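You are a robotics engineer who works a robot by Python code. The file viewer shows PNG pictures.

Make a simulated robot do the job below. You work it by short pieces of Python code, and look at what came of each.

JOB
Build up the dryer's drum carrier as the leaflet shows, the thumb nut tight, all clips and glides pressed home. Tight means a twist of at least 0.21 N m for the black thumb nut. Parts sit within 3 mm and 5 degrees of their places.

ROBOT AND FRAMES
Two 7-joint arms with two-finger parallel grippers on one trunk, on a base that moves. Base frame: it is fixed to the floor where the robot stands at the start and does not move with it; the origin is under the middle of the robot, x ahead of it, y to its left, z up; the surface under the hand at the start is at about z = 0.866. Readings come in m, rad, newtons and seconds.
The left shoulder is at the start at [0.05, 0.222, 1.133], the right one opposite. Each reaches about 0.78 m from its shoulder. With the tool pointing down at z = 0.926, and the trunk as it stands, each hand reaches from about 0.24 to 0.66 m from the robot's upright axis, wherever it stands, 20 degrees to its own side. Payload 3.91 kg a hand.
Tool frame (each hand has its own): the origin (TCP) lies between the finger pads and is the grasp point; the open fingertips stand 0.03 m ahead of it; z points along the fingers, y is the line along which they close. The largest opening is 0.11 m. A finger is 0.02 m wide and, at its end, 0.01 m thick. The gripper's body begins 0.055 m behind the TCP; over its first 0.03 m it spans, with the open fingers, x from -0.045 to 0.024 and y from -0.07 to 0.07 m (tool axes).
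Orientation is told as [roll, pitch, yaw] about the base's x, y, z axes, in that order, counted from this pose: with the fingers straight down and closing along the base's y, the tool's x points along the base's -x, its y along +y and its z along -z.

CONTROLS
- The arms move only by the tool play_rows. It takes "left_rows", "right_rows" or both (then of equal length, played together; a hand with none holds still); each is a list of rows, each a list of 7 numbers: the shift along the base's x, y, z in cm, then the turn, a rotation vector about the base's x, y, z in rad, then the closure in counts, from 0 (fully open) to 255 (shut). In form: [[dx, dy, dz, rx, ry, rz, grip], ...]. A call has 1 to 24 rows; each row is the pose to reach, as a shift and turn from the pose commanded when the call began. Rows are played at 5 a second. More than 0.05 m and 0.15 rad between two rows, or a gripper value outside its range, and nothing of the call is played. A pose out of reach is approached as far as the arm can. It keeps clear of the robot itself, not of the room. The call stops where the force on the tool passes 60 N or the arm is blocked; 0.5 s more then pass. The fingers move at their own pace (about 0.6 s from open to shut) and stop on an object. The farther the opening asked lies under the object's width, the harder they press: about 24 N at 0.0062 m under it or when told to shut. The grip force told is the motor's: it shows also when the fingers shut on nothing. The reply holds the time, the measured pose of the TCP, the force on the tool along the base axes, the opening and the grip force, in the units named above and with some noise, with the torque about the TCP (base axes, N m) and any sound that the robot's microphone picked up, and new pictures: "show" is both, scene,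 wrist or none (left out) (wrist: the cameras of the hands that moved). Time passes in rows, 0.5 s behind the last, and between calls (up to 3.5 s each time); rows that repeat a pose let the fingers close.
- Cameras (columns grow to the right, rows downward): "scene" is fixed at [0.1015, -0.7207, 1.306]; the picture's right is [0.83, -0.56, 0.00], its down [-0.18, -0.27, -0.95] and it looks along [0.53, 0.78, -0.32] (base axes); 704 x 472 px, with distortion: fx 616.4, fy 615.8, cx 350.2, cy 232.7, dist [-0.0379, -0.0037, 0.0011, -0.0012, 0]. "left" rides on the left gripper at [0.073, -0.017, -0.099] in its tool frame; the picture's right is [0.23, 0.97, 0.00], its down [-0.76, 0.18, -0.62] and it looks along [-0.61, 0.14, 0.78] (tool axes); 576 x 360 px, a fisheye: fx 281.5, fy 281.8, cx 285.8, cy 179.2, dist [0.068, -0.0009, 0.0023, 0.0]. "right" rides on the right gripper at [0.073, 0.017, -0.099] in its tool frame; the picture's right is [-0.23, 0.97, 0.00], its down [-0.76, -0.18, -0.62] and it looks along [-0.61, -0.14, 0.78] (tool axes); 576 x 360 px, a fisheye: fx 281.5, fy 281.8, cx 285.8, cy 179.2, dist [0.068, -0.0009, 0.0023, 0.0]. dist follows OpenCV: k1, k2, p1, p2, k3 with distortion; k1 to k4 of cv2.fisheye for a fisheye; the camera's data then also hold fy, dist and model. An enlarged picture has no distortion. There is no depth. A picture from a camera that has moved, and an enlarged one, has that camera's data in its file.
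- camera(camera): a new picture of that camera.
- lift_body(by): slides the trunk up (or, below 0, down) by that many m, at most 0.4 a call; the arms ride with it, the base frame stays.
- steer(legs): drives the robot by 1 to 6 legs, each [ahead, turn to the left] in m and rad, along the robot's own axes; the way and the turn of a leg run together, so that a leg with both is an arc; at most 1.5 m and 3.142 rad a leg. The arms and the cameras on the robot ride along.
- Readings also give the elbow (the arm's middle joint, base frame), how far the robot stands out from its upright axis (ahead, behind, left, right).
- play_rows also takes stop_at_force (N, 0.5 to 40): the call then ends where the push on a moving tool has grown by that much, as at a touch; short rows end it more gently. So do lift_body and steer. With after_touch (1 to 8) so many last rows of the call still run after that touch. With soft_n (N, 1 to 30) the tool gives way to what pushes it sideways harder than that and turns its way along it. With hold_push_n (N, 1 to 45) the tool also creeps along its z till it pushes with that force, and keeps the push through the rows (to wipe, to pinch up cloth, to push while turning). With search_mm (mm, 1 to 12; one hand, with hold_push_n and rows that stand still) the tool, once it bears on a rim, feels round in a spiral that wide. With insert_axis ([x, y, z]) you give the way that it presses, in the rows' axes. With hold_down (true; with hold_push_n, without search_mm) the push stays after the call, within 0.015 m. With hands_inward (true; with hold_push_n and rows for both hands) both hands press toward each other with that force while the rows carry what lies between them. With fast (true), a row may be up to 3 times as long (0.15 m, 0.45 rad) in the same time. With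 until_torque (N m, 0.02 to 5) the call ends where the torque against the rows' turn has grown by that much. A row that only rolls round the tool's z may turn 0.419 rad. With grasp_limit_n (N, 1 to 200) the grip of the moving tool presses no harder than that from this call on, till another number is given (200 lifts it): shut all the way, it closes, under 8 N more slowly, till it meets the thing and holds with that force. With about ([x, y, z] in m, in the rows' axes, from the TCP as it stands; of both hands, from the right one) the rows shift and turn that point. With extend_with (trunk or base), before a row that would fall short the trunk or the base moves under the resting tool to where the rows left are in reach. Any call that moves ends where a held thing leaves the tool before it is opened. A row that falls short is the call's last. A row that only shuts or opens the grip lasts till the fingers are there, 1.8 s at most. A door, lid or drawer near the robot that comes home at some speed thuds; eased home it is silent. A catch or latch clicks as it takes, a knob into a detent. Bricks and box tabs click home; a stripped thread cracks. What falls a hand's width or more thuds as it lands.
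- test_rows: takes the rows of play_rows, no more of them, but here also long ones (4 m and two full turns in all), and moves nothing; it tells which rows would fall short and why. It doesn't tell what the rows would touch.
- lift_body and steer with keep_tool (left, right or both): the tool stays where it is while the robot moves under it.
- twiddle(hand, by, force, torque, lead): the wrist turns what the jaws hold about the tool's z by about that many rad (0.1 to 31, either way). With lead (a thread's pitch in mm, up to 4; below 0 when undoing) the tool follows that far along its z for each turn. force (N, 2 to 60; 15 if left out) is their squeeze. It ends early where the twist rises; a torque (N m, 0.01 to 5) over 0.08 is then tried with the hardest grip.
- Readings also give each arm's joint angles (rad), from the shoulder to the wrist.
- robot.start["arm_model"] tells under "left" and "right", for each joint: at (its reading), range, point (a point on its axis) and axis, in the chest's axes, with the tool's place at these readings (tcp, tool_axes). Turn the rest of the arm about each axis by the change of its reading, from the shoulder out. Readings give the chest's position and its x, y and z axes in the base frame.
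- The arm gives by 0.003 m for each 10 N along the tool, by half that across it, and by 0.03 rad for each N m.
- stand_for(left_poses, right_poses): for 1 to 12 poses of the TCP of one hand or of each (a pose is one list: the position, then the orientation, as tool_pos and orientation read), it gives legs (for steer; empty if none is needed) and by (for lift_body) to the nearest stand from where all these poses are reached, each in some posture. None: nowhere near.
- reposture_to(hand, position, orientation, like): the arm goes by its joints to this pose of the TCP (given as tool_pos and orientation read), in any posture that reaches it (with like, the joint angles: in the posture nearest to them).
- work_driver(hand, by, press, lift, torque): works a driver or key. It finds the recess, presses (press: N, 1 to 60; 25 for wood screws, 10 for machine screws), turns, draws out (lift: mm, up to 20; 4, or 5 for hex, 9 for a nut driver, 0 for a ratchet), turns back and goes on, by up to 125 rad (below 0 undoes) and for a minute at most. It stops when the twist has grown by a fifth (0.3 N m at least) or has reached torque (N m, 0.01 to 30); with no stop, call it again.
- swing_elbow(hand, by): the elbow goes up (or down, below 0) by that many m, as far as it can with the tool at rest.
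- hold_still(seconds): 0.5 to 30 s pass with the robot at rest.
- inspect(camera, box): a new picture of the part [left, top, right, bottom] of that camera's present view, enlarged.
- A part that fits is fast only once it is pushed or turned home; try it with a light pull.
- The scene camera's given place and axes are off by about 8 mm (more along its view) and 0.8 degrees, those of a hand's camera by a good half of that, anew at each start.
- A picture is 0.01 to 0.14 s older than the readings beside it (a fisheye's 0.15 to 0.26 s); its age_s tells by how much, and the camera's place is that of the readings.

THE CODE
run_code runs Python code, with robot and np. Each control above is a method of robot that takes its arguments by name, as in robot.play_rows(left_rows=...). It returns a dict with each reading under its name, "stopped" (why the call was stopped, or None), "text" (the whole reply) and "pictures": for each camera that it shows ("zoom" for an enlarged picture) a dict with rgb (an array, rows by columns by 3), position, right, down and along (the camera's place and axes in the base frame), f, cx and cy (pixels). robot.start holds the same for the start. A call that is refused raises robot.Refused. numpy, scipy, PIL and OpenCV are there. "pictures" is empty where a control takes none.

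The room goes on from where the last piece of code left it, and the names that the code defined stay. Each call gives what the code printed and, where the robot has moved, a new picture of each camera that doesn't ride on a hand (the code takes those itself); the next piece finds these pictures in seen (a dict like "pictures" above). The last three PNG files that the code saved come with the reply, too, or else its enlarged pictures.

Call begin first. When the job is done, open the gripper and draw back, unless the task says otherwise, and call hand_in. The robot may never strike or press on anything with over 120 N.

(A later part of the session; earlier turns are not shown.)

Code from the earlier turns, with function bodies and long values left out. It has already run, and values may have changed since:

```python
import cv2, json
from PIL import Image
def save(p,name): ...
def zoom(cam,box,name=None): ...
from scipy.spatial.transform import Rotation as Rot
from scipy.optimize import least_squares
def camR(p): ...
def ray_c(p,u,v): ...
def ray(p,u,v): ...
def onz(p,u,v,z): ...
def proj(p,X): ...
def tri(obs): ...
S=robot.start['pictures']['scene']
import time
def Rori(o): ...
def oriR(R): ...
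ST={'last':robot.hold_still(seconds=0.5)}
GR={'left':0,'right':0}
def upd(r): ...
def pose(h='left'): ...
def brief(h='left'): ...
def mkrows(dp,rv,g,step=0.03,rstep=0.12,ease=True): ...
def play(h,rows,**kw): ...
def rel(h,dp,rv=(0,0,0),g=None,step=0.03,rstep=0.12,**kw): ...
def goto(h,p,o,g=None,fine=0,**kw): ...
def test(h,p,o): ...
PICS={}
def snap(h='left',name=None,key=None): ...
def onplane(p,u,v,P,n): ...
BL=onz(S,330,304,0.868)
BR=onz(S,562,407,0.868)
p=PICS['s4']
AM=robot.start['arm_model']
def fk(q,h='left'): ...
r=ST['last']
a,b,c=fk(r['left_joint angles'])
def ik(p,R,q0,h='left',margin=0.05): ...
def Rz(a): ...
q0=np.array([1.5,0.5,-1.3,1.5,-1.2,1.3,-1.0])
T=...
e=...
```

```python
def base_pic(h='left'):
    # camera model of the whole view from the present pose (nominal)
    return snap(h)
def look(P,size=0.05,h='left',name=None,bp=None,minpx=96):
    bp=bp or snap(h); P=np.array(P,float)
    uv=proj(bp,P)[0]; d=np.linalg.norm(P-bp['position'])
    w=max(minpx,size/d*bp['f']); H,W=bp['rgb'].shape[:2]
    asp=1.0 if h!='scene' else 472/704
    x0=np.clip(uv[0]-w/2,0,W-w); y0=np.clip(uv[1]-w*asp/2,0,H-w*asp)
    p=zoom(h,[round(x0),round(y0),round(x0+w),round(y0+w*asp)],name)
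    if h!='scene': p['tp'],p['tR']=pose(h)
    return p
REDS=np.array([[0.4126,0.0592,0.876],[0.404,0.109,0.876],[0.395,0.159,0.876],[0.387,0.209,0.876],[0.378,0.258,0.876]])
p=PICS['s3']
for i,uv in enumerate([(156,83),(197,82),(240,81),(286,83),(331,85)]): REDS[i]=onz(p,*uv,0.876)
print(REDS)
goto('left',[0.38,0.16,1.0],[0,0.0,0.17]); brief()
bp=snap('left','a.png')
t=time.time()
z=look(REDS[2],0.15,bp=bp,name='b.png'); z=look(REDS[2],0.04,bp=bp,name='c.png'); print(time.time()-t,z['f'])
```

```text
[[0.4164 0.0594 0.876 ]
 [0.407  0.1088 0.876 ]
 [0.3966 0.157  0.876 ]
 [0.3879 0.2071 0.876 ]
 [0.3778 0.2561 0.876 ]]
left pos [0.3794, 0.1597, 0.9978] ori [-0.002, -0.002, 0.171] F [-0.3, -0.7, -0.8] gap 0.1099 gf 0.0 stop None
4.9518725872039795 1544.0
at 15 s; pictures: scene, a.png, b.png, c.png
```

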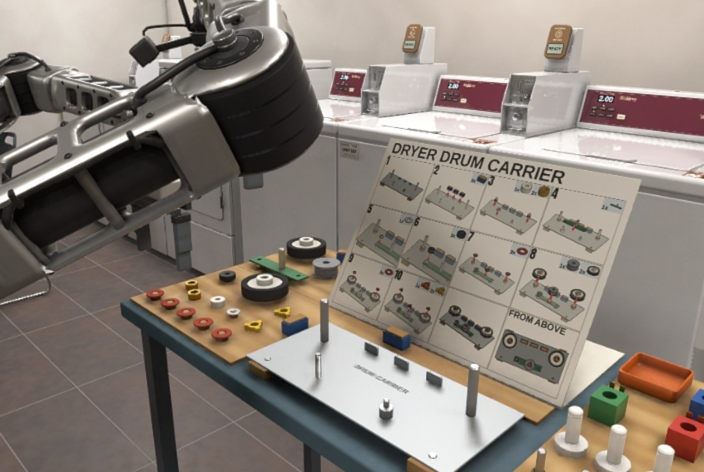

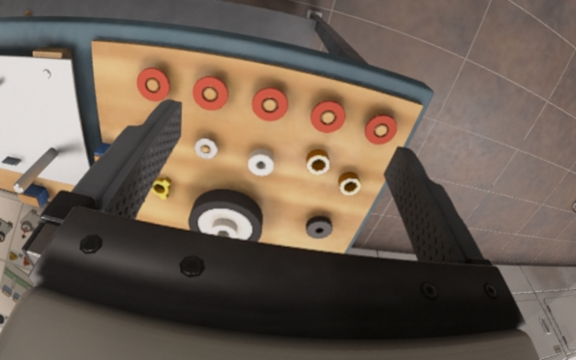

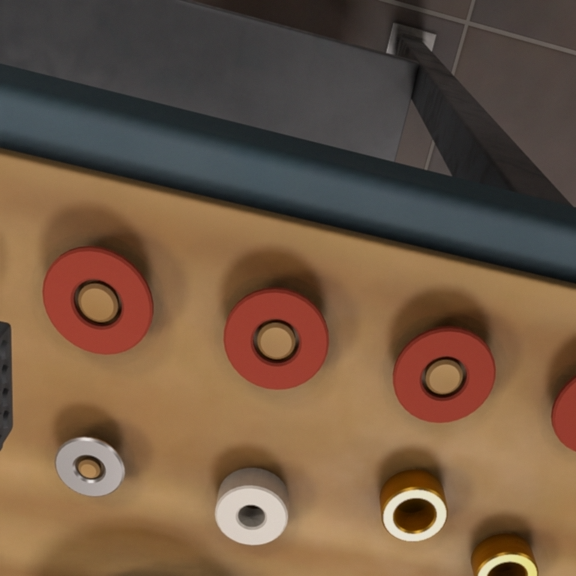

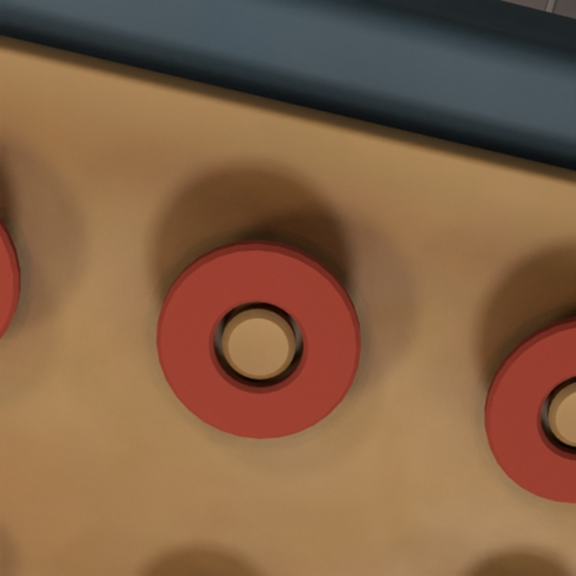

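```python
def rays_c(p,uv):
    uv=np.asarray(uv,float).reshape(-1,2); fy=p.get('fy',p['f']); K=np.array([[p['f'],0,p['cx']],[0,fy,p['cy']],[0,0,1.]]); m=p.get('model')
    if m=='fisheye': x=cv2.fisheye.undistortPoints(uv[:,None],K,np.array(p['dist'],float))[:,0]
    elif m=='radial': x=cv2.undistortPoints(uv[:,None],K,np.array(p['dist'],float))[:,0]
    else: x=np.stack([(uv[:,0]-p['cx'])/p['f'],(uv[:,1]-p['cy'])/fy],1)
    d=np.c_[x,np.ones(len(x))]; return d/np.linalg.norm(d,axis=1)[:,None]
def onzs(p,uv,z):
    d=rays_c(p,uv)@camR(p).T; o=np.array(p['position']); return o+d*((z-o[2])/d[:,2])[:,None]
def circfit(xy,r=None,scale=0.0002):
    A=np.c_[2*xy,np.ones(len(xy))]; s=np.linalg.lstsq(A,(xy**2).sum(1),rcond=None)[0]; c=s[:2]; r0=np.sqrt(s[2]+c@c)
    if r is None:
        o=least_squares(lambda v:np.linalg.norm(xy-v[:2],axis=1)-v[2],[*c,r0],loss='cauchy',f_scale=scale,x_scale=0.001); return o.x[:2],o.x[2],o.fun
    o=least_squares(lambda v:np.linalg.norm(xy-v,axis=1)-r,c,loss='cauchy',f_scale=scale,x_scale=0.001); return o.x,r,o.fun
def redmask(rgb):
    a=cv2.GaussianBlur(rgb,(0,0),0.8).astype(float); return ((a[...,1]<0.52*a[...,0])&(a[...,0]>70)&(a[...,2]>0.62*a[...,1])).astype(np.uint8)
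def findreds(p,z=0.876):
    m=redmask(p['rgb']); m=cv2.morphologyEx(m,cv2.MORPH_OPEN,np.ones((3,3),np.uint8))
    out=[]
    for c in cv2.findContours(m,cv2.RETR_EXTERNAL,cv2.CHAIN_APPROX_NONE)[0]:
        c=c[:,0].astype(float)
        if len(c)<100 or c.min()<2 or c.max()>573: continue
        X=onzs(p,c,z); cc,r,res=circfit(X[:,:2])
        if 0.011<r<0.017 and np.percentile(abs(res),95)<0.0008: out.append((np.r_[cc,z],r,res.std()))
    return out
print(findreds(z))
CAL=[]
def calview(idx=(0,2,4)):
    bp=snap('left'); n=0
    for i in range(5):
        uv=proj(bp,REDS[i])[0]
        if not(25<uv[0]<550 and 22<uv[1]<225): continue
        z=look(REDS[i],0.05,bp=bp)
        for C,r,s in findreds(z):
            if np.linalg.norm(C-REDS[i])<0.015:
                CAL.append(dict(i=i,uv=proj(z,C)[0],C=C,r=r,p={k:v for k,v in z.items() if k!='rgb'})); n+=1
                print('  ',i,C,round(r,5),round(s,5))
    return n
calview()
for P,o in [([0.42,0.12,1.0],[0,0.3,0.17]),([0.40,0.2,0.98],[0,0,-0.5]),([0.40,0.10,1.0],[0,0,0.9]),([0.39,0.12,1.0],[0,0,1.74])]:
    print(P,o,test('left',P,o)); goto('left',P,o); brief(); calview()
```

```text
[(array([0.4045, 0.1547, 0.876 ]), np.float64(0.015414083437641413), np.float64(0.0001294831142942017))]
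   0 [0.4226 0.0539 0.876 ] 0.01552 0.00017
   1 [0.4136 0.1042 0.876 ] 0.01542 0.00011
   2 [0.4046 0.1547 0.876 ] 0.01536 9e-05
   3 [0.3955 0.2052 0.876 ] 0.01542 0.00014
   4 [0.3865 0.2558 0.876 ] 0.0154 0.00017
[0.42, 0.12, 1.0] [0, 0.3, 0.17] every row is in reach
left pos [0.4205, 0.1203, 1.0014] ori [-0.001, 0.303, 0.17] F [-0.5, 0.2, -1.3] gap 0.1099 gf 0.0 stop None
   0 [0.4222 0.0515 0.876 ] 0.01529 6e-05
   1 [0.4133 0.1019 0.876 ] 0.01526 6e-05
   2 [0.4044 0.1525 0.876 ] 0.01534 7e-05
   3 [0.3954 0.2032 0.876 ] 0.01536 0.00015
[0.4, 0.2, 0.98] [0, 0, -0.5] every row is in reach
left pos [0.3996, 0.1993, 0.9803] ori [-0.001, -0.003, -0.503] F [-0.2, 0.1, -0.3] gap 0.1099 gf 0.1 stop None
   2 [0.4044 0.157  0.876 ] 0.01535 0.00013
   3 [0.3963 0.2072 0.876 ] 0.01523 8e-05
   4 [0.3884 0.2575 0.876 ] 0.01519 7e-05
[0.4, 0.1, 1.0] [0, 0, 0.9] every row is in reach
left pos [0.4004, 0.0998, 0.9999] ori [0.007, 0.003, 0.906] F [0.3, 0.0, 0.7] gap 0.1099 gf 0.0 stop None
   0 [0.4213 0.0503 0.876 ] 0.01528 8e-05
   1 [0.41   0.1003 0.876 ] 0.01536 0.00011
   2 [0.3988 0.1505 0.876 ] 0.01544 0.00015
   3 [0.3875 0.201  0.876 ] 0.01545 0.00025
[0.39, 0.12, 1.0] [0, 0, 1.74] every row is in reach
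left pos [0.3893, 0.1216, 0.9998] ori [-0.004, -0.001, 1.739] F [0.0, -0.3, 0.3] gap 0.1099 gf 0.0 stop None
   1 [0.4111 0.1028 0.876 ] 0.01524 6e-05
   2 [0.3996 0.1526 0.876 ] 0.01536 0.00012
   3 [0.3881 0.2026 0.876 ] 0.01544 0.00021
   4 [0.3764 0.253  0.876 ] 0.01528 0.00025
at 22 s; pictures: scene, 096_zoom.png, 097_zoom.png, 098_zoom.png
```

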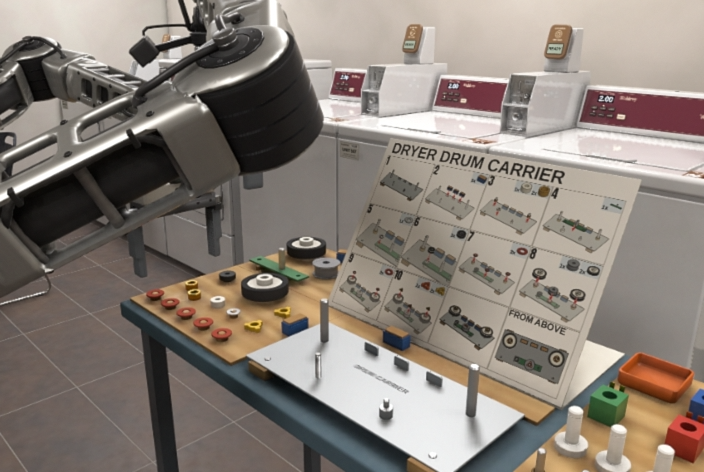

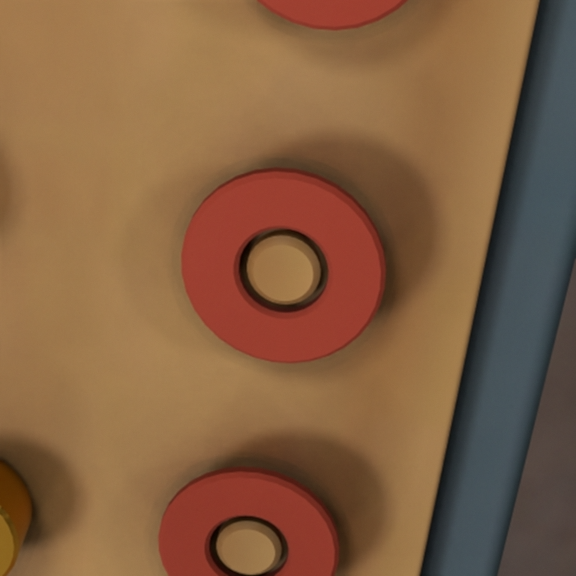

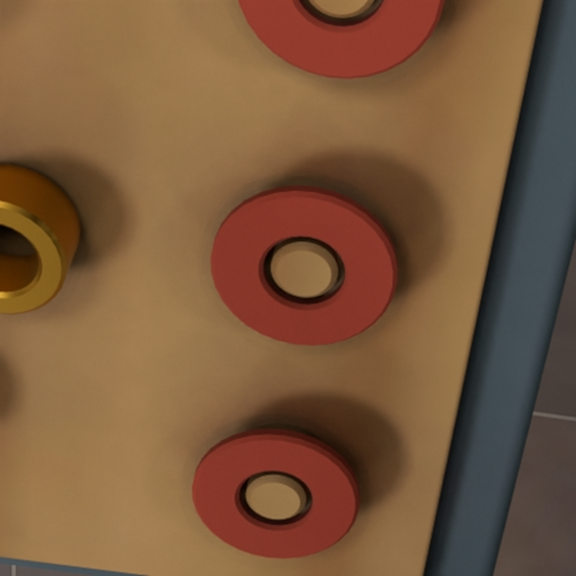

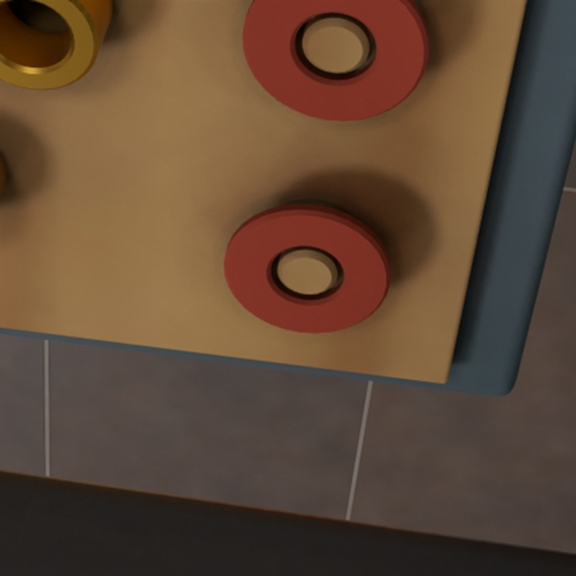

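```python
REDS=np.array([[0.422,0.052,0.876],[0.412,0.102,0.876],[0.402,0.153,0.876],[0.392,0.203,0.876],[0.382,0.254,0.876]])
for P,o in [([0.41,0.15,1.0],[0,0,2.7]),([0.40,0.20,1.0],[0,0.45,1.74]),([0.39,0.13,0.97],[0,0,1.2]),([0.39,0.16,1.0],[0.4,0,0.3]),([0.39,0.14,1.0],[-0.4,0,0.3]),([0.37,0.15,0.99],[0,-0.25,0.17]),([0.39,0.16,0.955],[0,0,0.17]),([0.38,0.16,1.08],[0,0,0.17])]:
    t=test('left',P,o); print(P,o,t)
    if 'every row' not in t: continue
    goto('left',P,o); brief(); calview()
def solvecal(CAL):
    def f(v):
        dR=Rot.from_rotvec(v[3:6]).as_matrix(); X=v[6:].reshape(-1,3); out=[]
        for c in CAL:
            p=c['p']; Rc=camR(p)@dR; o=p['position']+camR(p)@v[:3]
            d=ray_c(p,*c['uv']); x=Rc.T@(X[c['i']]-o)
            out+=list((x[:2]/x[2]-d[:2]/d[2])*x[2]*1000)
        return np.array(out)
    s=least_squares(f,np.r_[np.zeros(6),REDS.ravel()],x_scale=0.001,loss='soft_l1',f_scale=0.5); return s
s=solvecal(CAL); print(s.x[:6]); print(s.x[6:].reshape(-1,3)); print(s.fun.std()); print(s.fun.reshape(-1,2).round(2).tolist())
```

```text
[0.41, 0.15, 1.0] [0, 0, 2.7] every row is in reach
left pos [0.4119, 0.1489, 1.0005] ori [0.001, 0.0, 2.699] F [-0.5, 1.1, 0.0] gap 0.1099 gf 0.0 stop None
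   0 [0.4249 0.0495 0.876 ] 0.01539 0.00012
   1 [0.4151 0.0996 0.876 ] 0.01535 0.0001
   2 [0.4055 0.1498 0.876 ] 0.01534 0.0001
   3 [0.3957 0.1998 0.876 ] 0.01541 0.00013
[0.4, 0.2, 1.0] [0, 0.45, 1.74] every row is in reach
left pos [0.3984, 0.2009, 1.0003] ori [0.002, 0.455, 1.739] F [-0.4, 1.0, 0.6] gap 0.1099 gf 0.1 stop None
   1 [0.4066 0.099  0.876 ] 0.01562 0.00012
   2 [0.4006 0.1508 0.876 ] 0.01542 6e-05
   3 [0.3949 0.2019 0.876 ] 0.01526 5e-05
   4 [0.3892 0.2524 0.876 ] 0.01521 6e-05
[0.39, 0.13, 0.97] [0, 0, 1.2] every row is in reach
left pos [0.3911, 0.1297, 0.9691] ori [-0.001, -0.006, 1.199] F [0.0, 0.4, 0.1] gap 0.1099 gf 0.0 stop None
   1 [0.4093 0.1008 0.876 ] 0.01525 9e-05
   2 [0.4012 0.1516 0.876 ] 0.01545 0.00019
   3 [0.3931 0.2032 0.876 ] 0.01549 0.00014
[0.39, 0.16, 1.0] [0.4, 0, 0.3] every row is in reach
left pos [0.3902, 0.1598, 0.999] ori [0.399, -0.002, 0.304] F [0.6, 0.4, 0.5] gap 0.1099 gf 0.0 stop None
   0 [0.419  0.0551 0.876 ] 0.01522 0.0001
   1 [0.4112 0.1052 0.876 ] 0.01528 0.00012
   2 [0.4035 0.1559 0.876 ] 0.01541 0.00014
   3 [0.3957 0.207  0.876 ] 0.01546 0.00021
   4 [0.3877 0.2586 0.876 ] 0.01556 0.00027
[0.39, 0.14, 1.0] [-0.4, 0, 0.3] every row is in reach
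left pos [0.3887, 0.1386, 1.0002] ori [-0.404, -0.002, 0.297] F [0.3, 0.2, -0.5] gap 0.1099 gf 0.0 stop None
   0 [0.4231 0.0515 0.876 ] 0.01565 0.00021
   1 [0.4135 0.1023 0.876 ] 0.01542 0.00012
   2 [0.4038 0.1525 0.876 ] 0.01526 0.0001
[0.37, 0.15, 0.99] [0, -0.25, 0.17] every row is in reach
left pos [0.3716, 0.1509, 0.9908] ori [0.005, -0.254, 0.167] F [0.4, 0.0, -0.5] gap 0.1099 gf 0.0 stop None
   0 [0.418  0.0604 0.876 ] 0.01522 0.00021
   1 [0.4103 0.1098 0.876 ] 0.01529 0.00021
   2 [0.4024 0.16   0.876 ] 0.01549 0.00023
   3 [0.3945 0.2111 0.876 ] 0.01557 0.00026
   4 [0.3864 0.2628 0.876 ] 0.01573 0.00032
[0.39, 0.16, 0.955] [0, 0, 0.17] every row is in reach
left pos [0.3898, 0.1582, 0.9558] ori [-0.002, 0.002, 0.173] F [0.8, -0.1, -0.4] gap 0.1099 gf 0.1 stop None
   0 [0.4226 0.0545 0.876 ] 0.01528 0.00014
   1 [0.4137 0.1042 0.876 ] 0.01521 0.00021
   2 [0.4049 0.1539 0.876 ] 0.01515 8e-05
   3 [0.3961 0.2039 0.876 ] 0.01513 0.00014
[0.38, 0.16, 1.08] [0, 0, 0.17] every row is in reach
left pos [0.3792, 0.1619, 1.0791] ori [-0.002, 0.002, 0.173] F [0.3, -0.2, -0.7] gap 0.1099 gf 0.0 stop None
   0 [0.421  0.0551 0.876 ] 0.01524 9e-05
   1 [0.412  0.1051 0.876 ] 0.01522 0.0001
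   2 [0.4031 0.1554 0.876 ] 0.01522 0.0001
   3 [0.3942 0.2059 0.876 ] 0.01523 0.0001
   4 [0.3851 0.2564 0.876 ] 0.01529 0.00013
[-0.0003  0.0006 -0.0063 -0.0056 -0.0076 -0.0055]
[[0.425  0.0482 0.8732]
 [0.4142 0.1006 0.876 ]
 [0.4045 0.1522 0.8767]
 [0.3958 0.2037 0.8773]
 [0.3855 0.2537 0.8811]]
2.058437861056191
[[0.96, -1.0], [0.62, -1.18], [0.49, -1.19], [0.35, -0.29], [0.79, 0.35], [1.21, 0.85], [1.58, -0.16], [1.61, -0.52], [1.59, 0.09], [-1.05, 1.11], [-1.41, 1.2], [-2.34, 0.65], [-0.19, 0.18], [-0.81, 2.03], [-2.66, 2.82], [-5.41, 3.84], [0.79, -2.63], [-1.42, -2.43], [-4.47, -2.77], [-6.01, -1.79], [0.58, 0.35], [0.37, 1.87], [0.39, 1.7], [-0.14, 0.58], [-5.17, -0.44], [-1.47, -0.31], [1.28, 0.12], [5.85, 1.15], [-1.81, 1.34], [-0.7, 0.53], [-0.55, -0.4], [-0.64, 2.88], [-0.02, 1.34], [0.33, -0.09], [0.56, -0.69], [2.01, -1.47], [1.81, -0.71], [0.78, -0.58], [0.29, 0.05], [-6.58, 0.44], [-6.0, 0.06], [-5.6, -0.68], [-5.68, -0.9], [-5.47, -0.57], [0.6, -1.27], [0.49, -1.22], [0.89, -1.1], [1.08, -0.29], [-0.87, 0.43], [-0.33, 0.13], [0.03, 0.09], [0.07, 0.77], [0.34, 0.96]]
at 36 s; pictures: scene, 159_zoom.png, 160_zoom.png, 161_zoom.png
```

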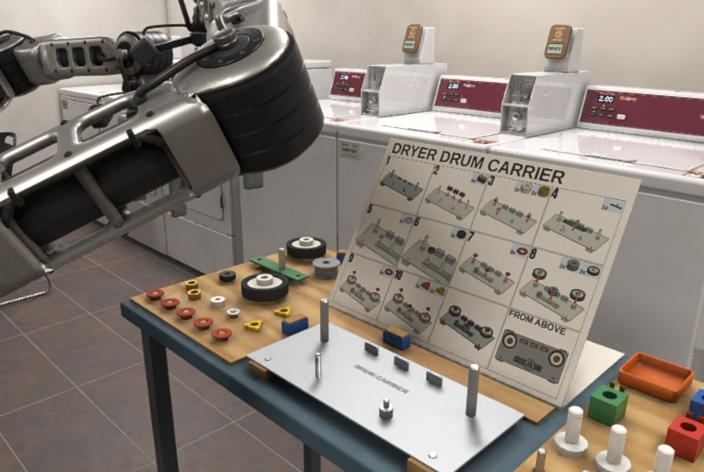

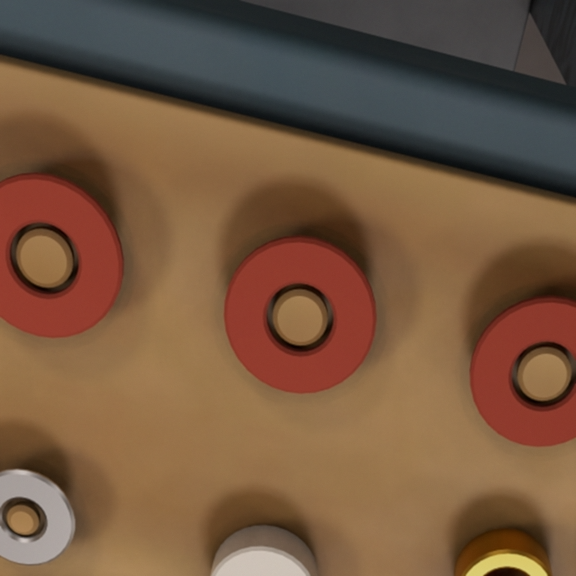

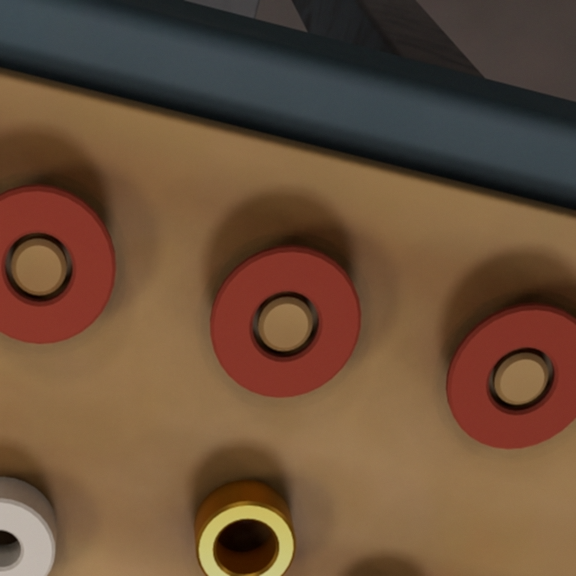

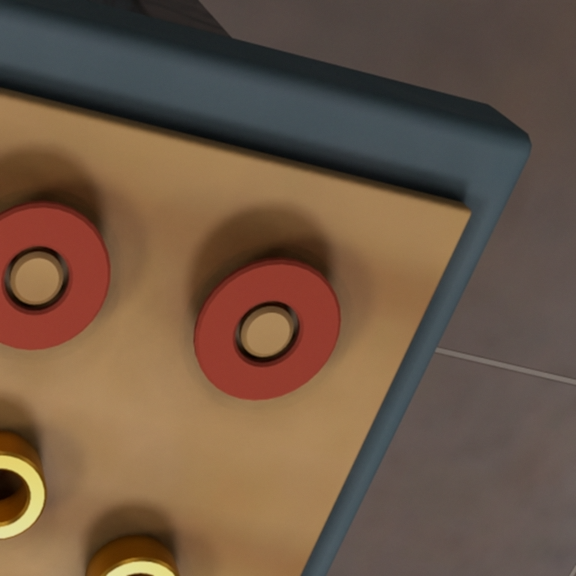

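```python
def wait(s=0.6): return upd(robot.hold_still(seconds=s))
CAL=[]
def calview():
    wait(0.8); bp=snap('left'); n=0
    for i in range(5):
        uv=proj(bp,REDS[i])[0]
        if not(25<uv[0]<550 and 22<uv[1]<225): continue
        z=look(REDS[i],0.05,bp=bp)
        for C,r,s in findreds(z):
            if np.linalg.norm(C-REDS[i])<0.015:
                CAL.append(dict(i=i,uv=proj(z,C)[0],C=C,r=r,q=ST['last']['left_joint angles'],p={k:v for k,v in z.items() if k!='rgb'})); n+=1
    return n
calview()
for P,o in [([0.42,0.12,1.0],[0,0.3,0.17]),([0.40,0.2,0.98],[0,0,-0.5]),([0.40,0.10,1.0],[0,0,0.9]),([0.39,0.12,1.0],[0,0,1.74]),([0.41,0.15,1.0],[0,0,2.7]),([0.40,0.20,1.0],[0,0.45,1.74]),([0.39,0.13,0.97],[0,0,1.2]),([0.39,0.16,1.0],[0.4,0,0.3]),([0.39,0.14,1.0],[-0.4,0,0.3]),([0.37,0.15,0.99],[0,-0.25,0.17]),([0.39,0.16,0.955],[0,0,0.17])]:
    goto('left',P,o); print(calview(),end=' ')
s=solvecal(CAL); print(s.x[:6]); print(s.x[6:].reshape(-1,3)); print(s.fun.std()); print(s.fun.reshape(-1,2).round(2).tolist())
Image.new('RGB',(8,8)).save('a.png')
```

```text
4 3 4 4 4 4 3 5 3 5 3 [-0.0009 -0.0006  0.0065  0.0045 -0.0097 -0.0006]
[[0.4226 0.0541 0.8751]
 [0.414  0.1034 0.8744]
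 [0.4053 0.1526 0.8749]
 [0.3966 0.202  0.875 ]
 [0.3879 0.2511 0.8755]]
0.48366927256169323
[[-0.21, 0.11], [0.07, 0.03], [-0.08, 0.18], [0.06, 0.2], [0.12, 0.36], [-0.3, 0.53], [-0.29, 0.5], [-0.45, 0.6], [-0.42, 0.52], [-0.08, -0.48], [-0.04, -0.55], [-0.14, -0.5], [-0.12, 0.06], [-0.07, -0.24], [-0.09, -0.21], [0.01, -0.38], [-1.14, 0.22], [-1.15, 0.19], [-1.08, 0.15], [-0.81, -0.01], [0.74, 0.54], [0.24, 0.31], [0.21, 0.48], [0.15, 0.63], [0.18, -0.48], [0.17, -0.79], [0.12, -0.93], [0.2, -1.09], [-0.35, 0.53], [-0.37, 0.58], [-0.31, 0.27], [0.23, 0.42], [0.18, 0.06], [0.16, 0.21], [0.38, 0.18], [0.52, 0.14], [1.32, -0.29], [1.52, -0.37], [1.09, -0.28], [-0.34, -0.46], [-0.11, -0.7], [-0.26, -0.61], [-0.14, -0.55], [-0.06, -0.25], [0.51, 0.11], [0.4, -0.02], [0.4, -0.15]]
at 65 s; pictures: scene, a.png
```

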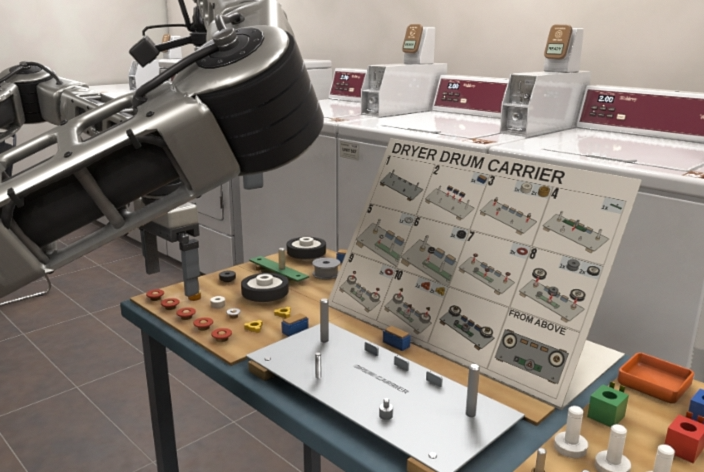

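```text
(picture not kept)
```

```python
CV=s.x[:6].copy(); REDS=s.x[6:].reshape(-1,3).copy(); CAL1=list(CAL)
def fix(p):
    if 'raw' not in p: p['raw']=(np.array(p['position']),camR(p))
    o,Rc=p['raw']; p['position']=o+Rc@CV[:3]; Rn=Rc@Rot.from_rotvec(CV[3:]).as_matrix()
    p['right'],p['down'],p['along']=Rn.T; return p
def snap(h='left',name=None,key=None):
    p=robot.camera(camera=h)['pictures'][h]
    if h!='scene': p['tp'],p['tR']=pose(h); p['gap']=ST['last'][h+'_finger_gap']
    if h=='left': fix(p)
    if name: save(p,name)
    if key: PICS[key]=p
    return p
def zoom(cam,box,name=None):
    r=robot.inspect(camera=cam,box=[int(b) for b in box]); p=r['pictures']['zoom']
    if cam!='scene': p['tp'],p['tR']=pose(cam); p['gap']=ST['last'][cam+'_finger_gap']
    if cam=='left': fix(p)
    if name: save(p,name)
    return p
def T2W(p,x): return p['tp']+np.asarray(x,float)@p['tR'].T
def W2T(p,X): return (np.asarray(X,float)-p['tp'])@p['tR']
def draw(p,name,lines=(),pts=(),px=(),scale=1.5,gamma=1.0):
    im=p['rgb']
    if gamma!=1: im=(255*(im/255.)**gamma).astype(np.uint8)
    im=cv2.resize(im,None,fx=scale,fy=scale,interpolation=cv2.INTER_CUBIC); cols=[(0,255,0),(255,0,255),(0,255,255),(255,255,0),(255,128,0),(255,255,255)]
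    f=lambda uv:((np.asarray(uv)+0.5)*scale-0.5)
    for i,l in enumerate(lines):
        uv=f(proj(p,np.array(l))); cv2.polylines(im,[np.round(uv*16).astype(np.int32)],False,cols[i%6],1,cv2.LINE_AA,4)
    for i,X in enumerate(pts):
        uv=f(proj(p,np.array(X))[0]); cv2.drawMarker(im,tuple(int(round(x)) for x in uv),cols[i%6],cv2.MARKER_CROSS,12,1)
    for uv in px:
        uv=f(uv); cv2.circle(im,tuple(int(round(x)) for x in uv),1,(255,0,0),-1)
    if name: Image.fromarray(im).save(name)
    return im
def circ(C,r,n=72,Rm=np.eye(3)):
    a=np.linspace(0,2*np.pi,n+1); return np.array(C)+np.c_[r*np.cos(a),r*np.sin(a),0*a]@Rm.T
def fingers(p):
    g=p['gap']/2; out=[]
    for s_ in (1,-1): out.append(T2W(p,[[0.01,s_*g,0.0],[0.01,s_*g,0.03],[-0.01,s_*g,0.03],[-0.01,s_*g,0.0],[-0.01,s_*g,0.03],[-0.01,s_*(g+.01),0.03],[0.01,s_*(g+.01),0.03],[0.01,s_*g,0.03]]))
    return out
def grip(h,g,n=1,**kw):
    GR[h]=g; return play(h,[[0,0,0,0,0,0,g]]*n,**kw)
def cnt(gap): return float(np.clip(255*(1-gap/0.11),0,255))
goto('left',[0.44,0.12,1.0],[0,0,0.17])
for g,n in [(128,'a'),(200,'b'),(255,'c')]:
    grip('left',g); wait(); brief(); bp=snap(); z=look(T2W(bp,[0,0,0.02]),0.09 if g<150 else 0.06,bp=bp); draw(z,n+'.png',fingers(z),gamma=0.7); PICS['f%d'%g]=z
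```

```text
left pos [0.4401, 0.119, 1.001] ori [0.005, 0.002, 0.17] F [-0.2, 0.4, 0.3] gap 0.0544 gf 0.1 stop None
left pos [0.4401, 0.119, 1.001] ori [0.005, 0.002, 0.17] F [0.5, 0.7, -0.6] gap 0.0235 gf 0.2 stop None
left pos [0.4401, 0.119, 1.001] ori [0.005, 0.002, 0.17] F [-0.2, 0.1, 0.3] gap 0.0 gf 16.6 stop None
at 70 s; pictures: scene, a.png, b.png, c.png
```

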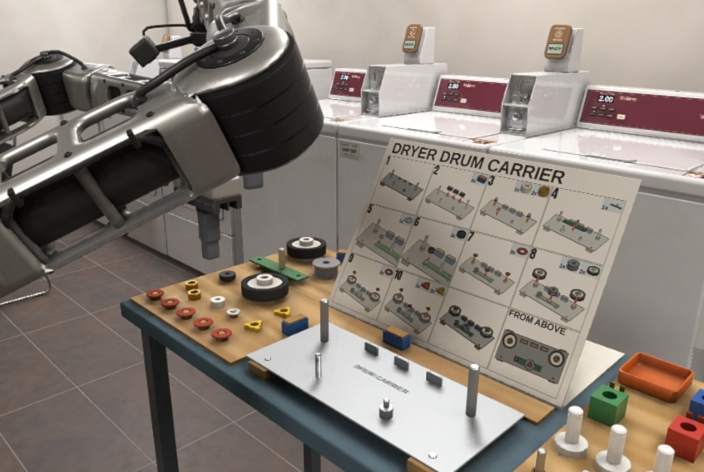

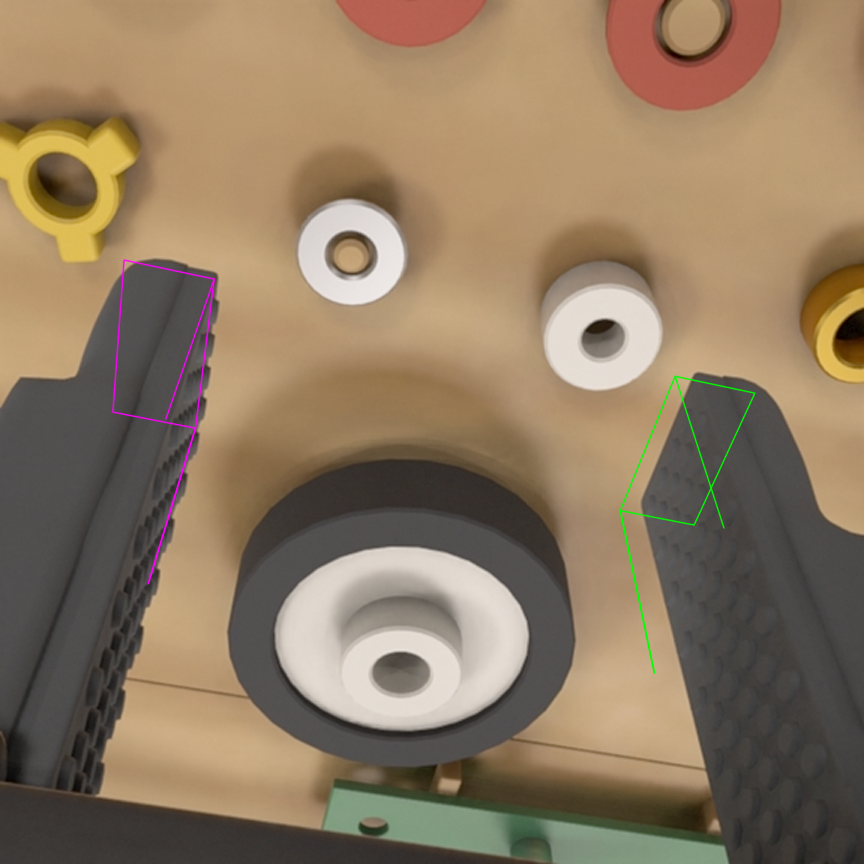

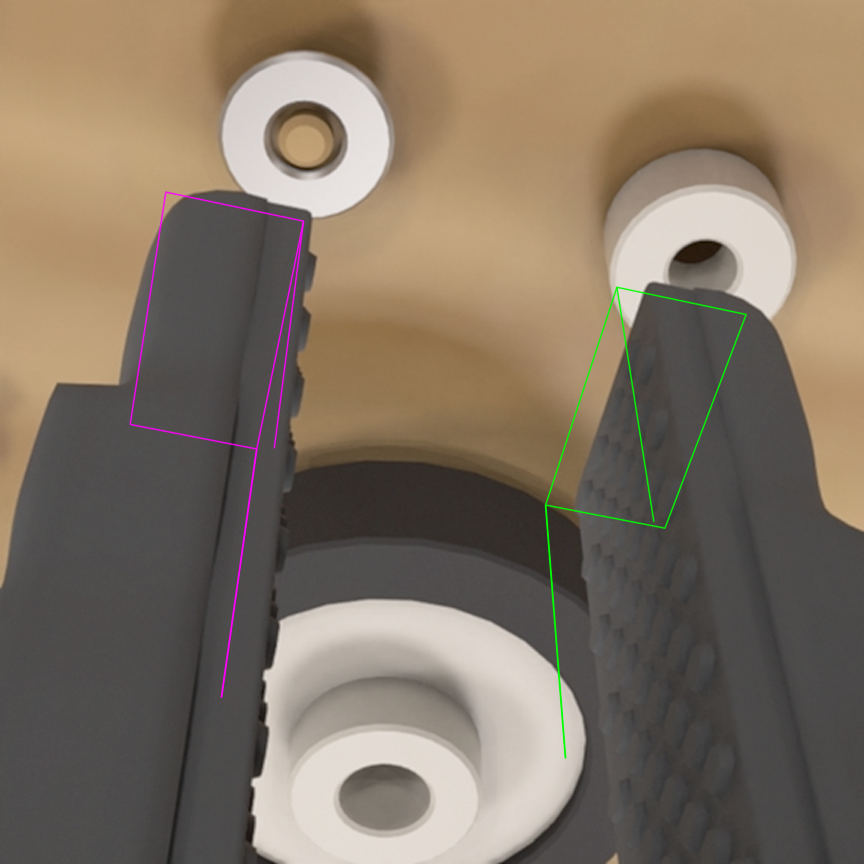

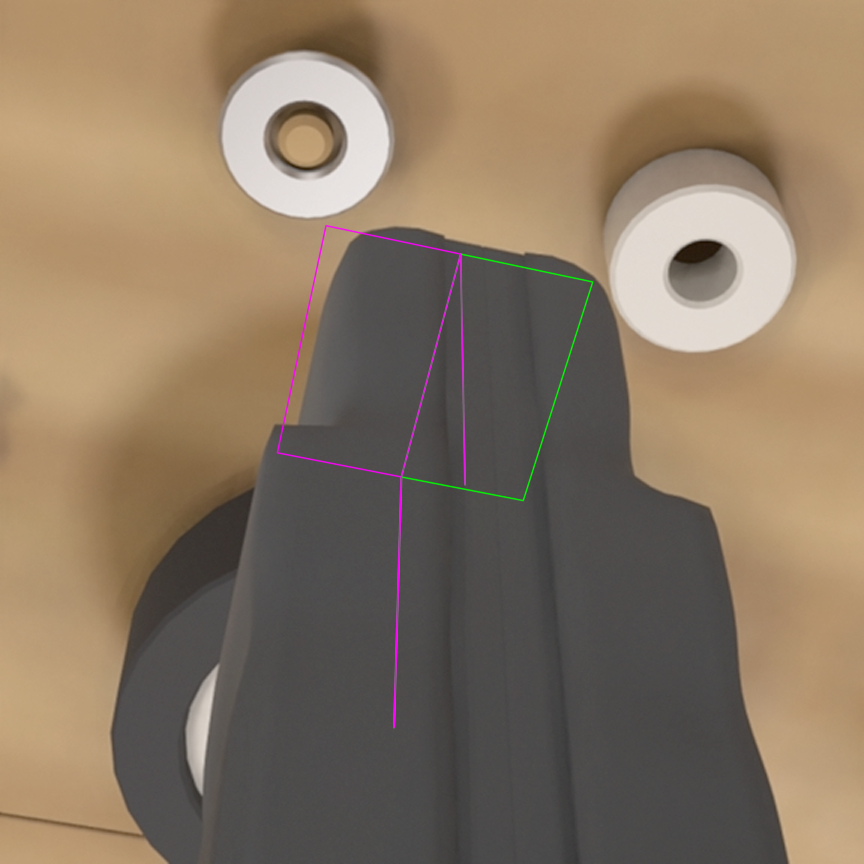

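```python
def jac(q,Rch=np.eye(3)):
    a,b,_=fk(q); J=np.zeros((6,7))
    for i in range(7):
        qq=np.array(q,float); qq[i]+=1e-5; a2,b2,_=fk(qq)
        J[:3,i]=Rch@(a2-a)/1e-5; J[3:,i]=Rch@Rot.from_matrix(b2@b.T).as_rotvec()/1e-5
    return J
for c in CAL1: c['J']=jac(c['q'])
u=lambda x,y:((x+0.5)/1.5-0.5,(y+0.5)/1.5-0.5)
FO=[('f128',-1,u(217,274)),('f128',1,u(695,373)),('f200',-1,u(311,212)),('f200',1,u(648,283)),('f255',0,u(485,247))]
def solve2(CAL,wj=1/0.004,wf=1.0,nf=5):
    def f(v):
        dR=Rot.from_rotvec(v[3:6]).as_matrix(); dq=v[6:13]; ex=v[13]; X=v[14:].reshape(-1,3); out=[]
        for c in CAL:
            p=c['p']; o0,R0_=p.get('raw',(p['position'],camR(p))); Rc=R0_@dR; o=o0+R0_@v[:3]
            e=c['J']@dq; E=Rot.from_rotvec(e[3:]).as_matrix(); o=p['tp']+e[:3]+E@(o-p['tp']); Rc=E@Rc
            d=ray_c(p,*c['uv']); x=Rc.T@(X[c['i']]-o)
            out+=list((x[:2]/x[2]-d[:2]/d[2])*x[2]*1000)
        for k,s_,uv in FO:
            p=PICS[k]; o0,R0_=p['raw']; Rc=R0_@dR; o=o0+R0_@v[:3]
            x=Rc.T@(T2W(p,[0.01,s_*(p['gap']/2+ex),0.03])-o); d=ray_c(p,*uv)
            out+=list((x[:2]/x[2]-d[:2]/d[2])*x[2]*1000*wf)
        out+=list(dq*wj*0.3)
        return np.array(out)
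    return least_squares(f,np.r_[CV,np.zeros(7),0.0008,REDS.ravel()],x_scale=0.001)
for wj,wf in [(1/0.004,0.0),(1/0.004,1.0),(1e5,1.0)]:
    s2=solve2(CAL1,wj,wf); n=2*len(CAL1)
    print(s2.x[:6],s2.x[6:13],s2.x[13]); print(s2.x[14:].reshape(-1,3)[[0,2,4]]); print(s2.fun[:n].std(), s2.fun[n:n+10].round(2))
    print(s2.fun[:n].reshape(-1,2).round(1).tolist())
```

```text
[-0.0012 -0.0007  0.0062  0.0027 -0.0089 -0.0013] [-0.0002  0.0097 -0.0024  0.0036  0.0023  0.0021  0.0003] 15.322413620857217
[[0.4216 0.0572 0.8752]
 [0.4034 0.1552 0.8753]
 [0.3852 0.2533 0.8759]]
0.3878961661746014 [-0. -0.  0.  0. -0. -0.  0.  0. -0.  0.]
[[-0.1, 0.4], [-0.0, 0.3], [-0.1, 0.3], [0.1, 0.4], [0.2, 0.4], [-0.4, 0.1], [-0.5, -0.1], [-0.6, -0.0], [-0.6, -0.1], [-0.1, -0.1], [0.0, -0.2], [-0.1, -0.3], [-0.0, -0.3], [0.1, -0.5], [0.1, -0.6], [0.2, -0.8], [-0.8, 0.2], [-0.8, 0.1], [-0.8, 0.1], [-0.4, -0.2], [0.6, 0.4], [0.4, 0.5], [0.2, 0.5], [0.1, 0.7], [-0.1, -0.4], [-0.1, -0.5], [-0.2, -0.5], [0.1, -0.6], [-0.2, 0.5], [-0.1, 0.6], [-0.1, 0.3], [0.1, 0.2], [0.1, -0.1], [0.2, -0.1], [0.5, -0.1], [0.6, -0.3], [1.0, 0.1], [1.0, 0.0], [0.8, 0.0], [-0.5, -0.2], [-0.4, -0.2], [-0.4, -0.3], [-0.2, -0.1], [-0.1, 0.1], [0.4, 0.3], [0.3, 0.1], [0.4, 0.0]]
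[-0.0031 -0.0005  0.0066  0.0038 -0.0018 -0.0006] [-0.0002  0.0145 -0.0022  0.0045  0.0026  0.0012 -0.0001] 0.0009632346340410831
[[0.4222 0.0581 0.8758]
 [0.4036 0.1558 0.8756]
 [0.3849 0.2537 0.8757]]
0.4012021563754217 [-0.15 -0.02 -0.35  0.29 -0.32  0.13 -0.22  0.22 -0.61  0.21]
[[-0.2, 0.6], [-0.1, 0.5], [-0.2, 0.5], [-0.1, 0.5], [-0.0, 0.4], [-0.4, 0.0], [-0.4, -0.1], [-0.6, -0.1], [-0.7, -0.2], [-0.0, -0.1], [0.2, -0.2], [0.1, -0.3], [0.2, -0.2], [0.2, -0.5], [0.1, -0.6], [0.1, -0.8], [-0.7, 0.1], [-0.8, 0.0], [-0.9, 0.1], [-0.6, -0.1], [0.5, 0.3], [0.4, 0.2], [0.3, 0.3], [0.1, 0.6], [-0.0, -0.5], [0.0, -0.6], [0.0, -0.6], [0.3, -0.6], [0.1, 0.4], [0.1, 0.5], [0.0, 0.3], [-0.1, -0.0], [0.1, -0.2], [0.3, -0.2], [0.6, -0.2], [0.6, -0.4], [1.1, 0.2], [1.1, 0.0], [0.8, -0.0], [-0.3, -0.0], [-0.2, -0.0], [-0.2, -0.1], [-0.1, -0.0], [-0.1, 0.0], [0.4, 0.3], [0.6, 0.1], [0.7, -0.0]]
[-0.0028  0.0001  0.0061  0.0066 -0.0026  0.0012] [-0.  0. -0.  0.  0.  0. -0.] 0.0010426299568778294
[[0.4228 0.0539 0.8753]
 [0.4053 0.1525 0.8752]
 [0.3877 0.2513 0.8755]]
0.506683229431011 [-0.44  0.02 -0.69  0.22 -0.67  0.13 -0.51  0.19 -0.93  0.19]
[[-0.8, 0.3], [-0.5, 0.3], [-0.6, 0.4], [-0.4, 0.4], [-0.3, 0.5], [-0.3, 0.6], [-0.3, 0.5], [-0.5, 0.6], [-0.6, 0.4], [0.1, -0.4], [0.3, -0.6], [0.3, -0.7], [-0.0, 0.0], [-0.0, -0.2], [-0.1, -0.3], [-0.1, -0.4], [-0.9, 0.1], [-1.0, 0.1], [-1.0, 0.2], [-0.8, 0.2], [0.8, 0.6], [0.6, 0.4], [0.6, 0.5], [0.3, 0.7], [0.3, -0.6], [0.4, -1.0], [0.3, -1.0], [0.5, -1.0], [0.0, 0.4], [-0.1, 0.4], [-0.1, 0.2], [0.2, 0.3], [0.4, 0.1], [0.4, 0.2], [0.7, 0.2], [0.7, 0.1], [1.1, -0.2], [1.3, -0.3], [0.9, -0.4], [-0.3, -0.4], [-0.0, -0.5], [-0.2, -0.5], [-0.1, -0.5], [-0.1, -0.4], [0.6, 0.1], [0.8, -0.1], [0.8, -0.3]]
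at 70 s; pictures: none, as the robot has not moved
```

```python
s2=solve2(CAL1,1e5,3.0); n=2*len(CAL1); print(s2.x[:6],s2.x[13],s2.fun[:n].std(),s2.fun[n:n+10].round(2)/3)
CV=s2.x[:6].copy(); REDS=s2.x[14:].reshape(-1,3).copy(); print(REDS)
goto('left',[0.40,0.14,1.06],[0,0,0.17],g=128)
print(test('right',[0.30,-0.33,1.10],[0,-0.3,-1.2]))
r=goto('right',[0.30,-0.33,1.10],[0,-0.3,-1.2]); wait(); print(ST['last']['text'])
snap('right','a.png')
```

```text
[-0.0039  0.0002  0.0064  0.0075  0.0012  0.0028] 0.0010221986544388297 0.5534766223770177 [ 0.0633 -0.0933 -0.1433  0.0767 -0.1267  0.0133  0.03    0.0533 -0.3833  0.0667]
[[0.4228 0.054  0.8754]
 [0.4141 0.1032 0.8748]
 [0.4054 0.1524 0.8753]
 [0.3966 0.2019 0.8752]
 [0.3878 0.2512 0.8755]]
every row is in reach
time: 74.2
left_tool_pos: [0.4, 0.1387, 1.0585]
left_orientation: [0.001, -0.004, 0.169]
left_force: [0.3, 0.2, -0.2]
left_mean force: [0.36, 0.07, 0.0]
left_torque: [-0.03, 0.0, 0.0]
left_finger_gap: 0.0547
left_grip_force: 0.0
left_joint angles: [2.07, 0.686, -1.791, 1.887, -1.18, 1.553, -1.817]
left_elbow: [0.2656, 0.3981, 1.2451]
right_tool_pos: [0.3009, -0.3308, 1.0977]
right_orientation: [0.0, -0.297, -1.195]
right_force: [0.2, 0.5, -0.5]
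right_mean force: [0.54, 0.3, -0.14]
right_torque: [0.0, 0.0, -0.01]
right_finger_gap: 0.11
right_grip_force: 0.0
right_joint angles: [2.306, 1.312, -1.754, 2.288, -1.333, 2.011, -1.011]
right_elbow: [0.124, -0.5051, 1.1949]
trunk travel left (down, up): [-0.375, 0.107]
robot x, y, heading: [0.0001, -0.0023, 0.0]
stands out: [0.446, 0.293, 0.459, 0.568]
chest position: [-0.0001, 0.0012, 1.1326]
chest axes: [[1.0, 0.0, 0.0], [0.0, 1.0, 0.0], [0.0, 0.0, 1.0]]
at 74 s; pictures: scene, a.png
```

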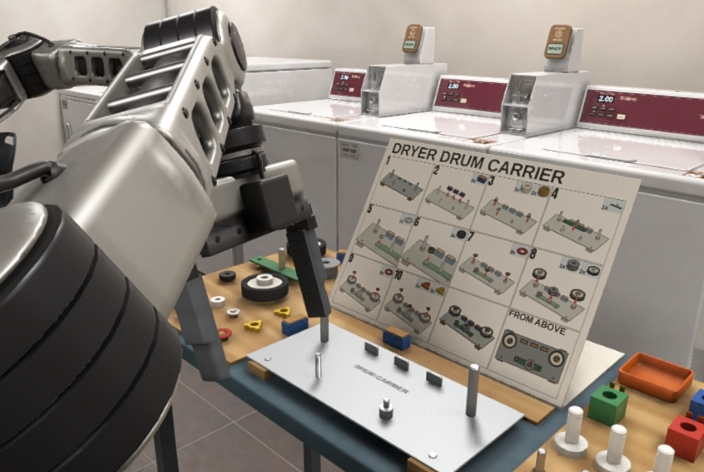

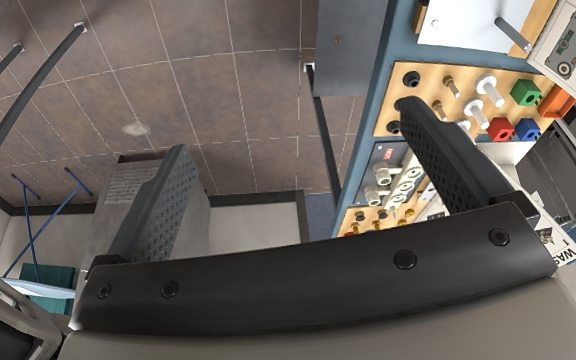

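```python
p=snap('right')
for uv in [(82,27),(20,47),(310,67),(120,160),(90,195)]: print(uv,onz(p,*uv,0))
p4=PICS['s4']
for uv in [(395,35),(478,52)]: print(uv,onz(p4,*uv,0))
goto('right',[0.24,-0.30,0.95],[0,0,-0.6]); print(ST['last']['right_elbow'],ST['last']['stands out'],ST['last']['right_joint angles'])
print(test('right',[0.20,-0.30,0.80],[0,0.0,-0.6]))
print(test('right',[0.24,-0.30,0.95],[0,0.0,-2.2]))
```

```text
(82, 27) [-0.4747 -0.7696  0.    ]
(20, 47) [-0.8723 -0.8392  0.    ]
(310, 67) [ 0.5924 -0.9454  0.    ]
(120, 160) [-0.5463 -1.7273  0.    ]
(90, 195) [-0.991  -2.2125  0.    ]
(395, 35) [-0.3897  0.7522  0.    ]
(478, 52) [-0.4951  1.2919  0.    ]
[0.0787, -0.5197, 1.1409] [0.446, 0.293, 0.459, 0.581] [2.093, 1.538, -1.827, 2.508, -1.438, 1.759, -1.372]
right hand would fall short: row 1, 2, 3, 4, 5 (row 1: joint 4 at its end (1 is at the shoulder); short by 0.037 m and 0.035 rad; another posture of the arm reaches the last pose; with extend_with the robot looks for a place from which the rows are in reach)
right hand would fall short: row 2, 3, 4, 5 (row 2: joint 4 at its end (1 is at the shoulder); short by 0.009 m and 0.192 rad; the last pose is in reach with the trunk moved by -0.1 m; with extend_with the robot looks for a place from which the rows are in reach)
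at 76 s; pictures: scene
```

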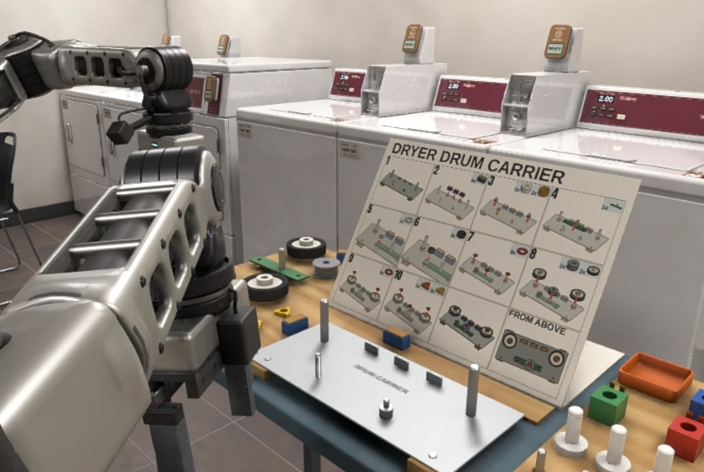

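```python
for P,o in [([0.29,-0.31,0.90],[0,0,-0.3]),([0.27,-0.32,0.72],[0,-0.2,0]),([0.18,-0.32,0.58],[0,-0.3,0])]:
    t=test('right',P,o); print(t)
    if 'every row' not in t: break
    goto('right',P,o,g=200); brief('right'); print(ST['last']['right_elbow'],ST['last']['stands out'],ST['last']['right_joint angles'])
```

```text
every row is in reach
right pos [0.2892, -0.3093, 0.8995] ori [0.003, -0.004, -0.296] F [-0.3, 0.4, 1.1] gap 0.0235 gf 0.1 stop None
[0.0945, -0.5157, 1.1321] [0.446, 0.293, 0.459, 0.581] [1.812, 1.487, -2.004, 2.368, -1.698, 1.419, -1.96]
every row is in reach
right pos [0.2718, -0.3184, 0.7213] ori [0.003, -0.192, -0.01] F [0.6, 0.1, -0.1] gap 0.0235 gf 0.0 stop None
[0.1225, -0.5083, 1.0918] [0.446, 0.293, 0.46, 0.575] [1.168, 1.346, -2.108, 2.168, -2.524, 0.838, -1.878]
every row is in reach
right pos [0.1783, -0.3222, 0.5801] ori [-0.001, -0.303, 0.004] F [-0.3, -0.1, 0.1] gap 0.0235 gf 0.0 stop None
[-0.114, -0.3604, 0.9241] [0.446, 0.293, 0.459, 0.425] [-0.744, 0.49, -0.059, 1.82, -2.861, 0.735, -2.894]
at 83 s; pictures: scene
```

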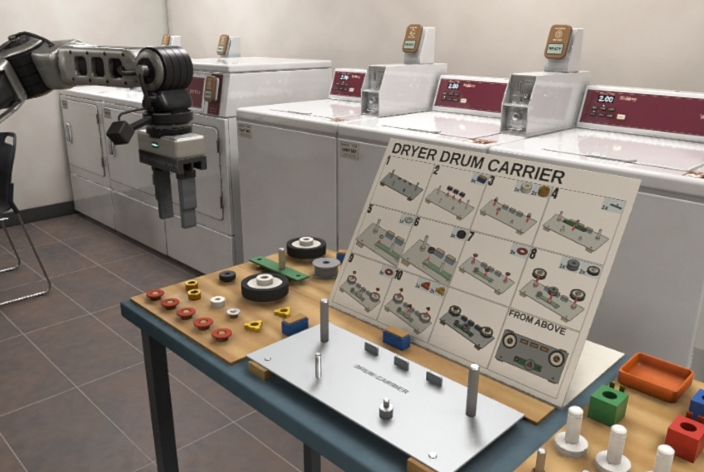

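```python
r=upd(robot.steer(legs=[[0,-0.838],[0.1345,0],[0,0.29]])); wait(); print(ST['last']['text'])
snap('left','a.png')
```

```text
time: 87.7
left_tool_pos: [0.5011, -0.1991, 1.0595]
left_orientation: [0.001, -0.003, -0.398]
left_force: [-0.6, 0.4, -0.5]
left_mean force: [-0.34, -0.25, 0.05]
left_torque: [0.01, 0.02, 0.01]
left_finger_gap: 0.0547
left_grip_force: 0.1
left_joint angles: [2.068, 0.684, -1.787, 1.885, -1.18, 1.555, -1.817]
left_elbow: [0.5267, 0.089, 1.2452]
right_tool_pos: [0.0674, -0.4699, 0.5789]
right_orientation: [0.0, -0.304, -0.563]
right_force: [0.3, -0.4, -0.3]
right_mean force: [0.19, 0.14, 0.28]
right_torque: [0.0, 0.01, 0.04]
right_finger_gap: 0.0235
right_grip_force: 0.2
right_joint angles: [-0.742, 0.492, -0.059, 1.822, -2.862, 0.735, -2.892]
right_elbow: [-0.198, -0.3445, 0.9261]
trunk travel left (down, up): [-0.375, 0.108]
robot x, y, heading: [0.0886, -0.1005, -0.57]
stands out: [0.446, 0.293, 0.459, 0.426]
chest position: [0.0895, -0.1014, 1.1334]
chest axes: [[0.8431, -0.5378, 0.0], [0.5378, 0.8431, 0.0], [0.0, 0.0, 1.0]]
at 88 s; pictures: scene, a.png
```

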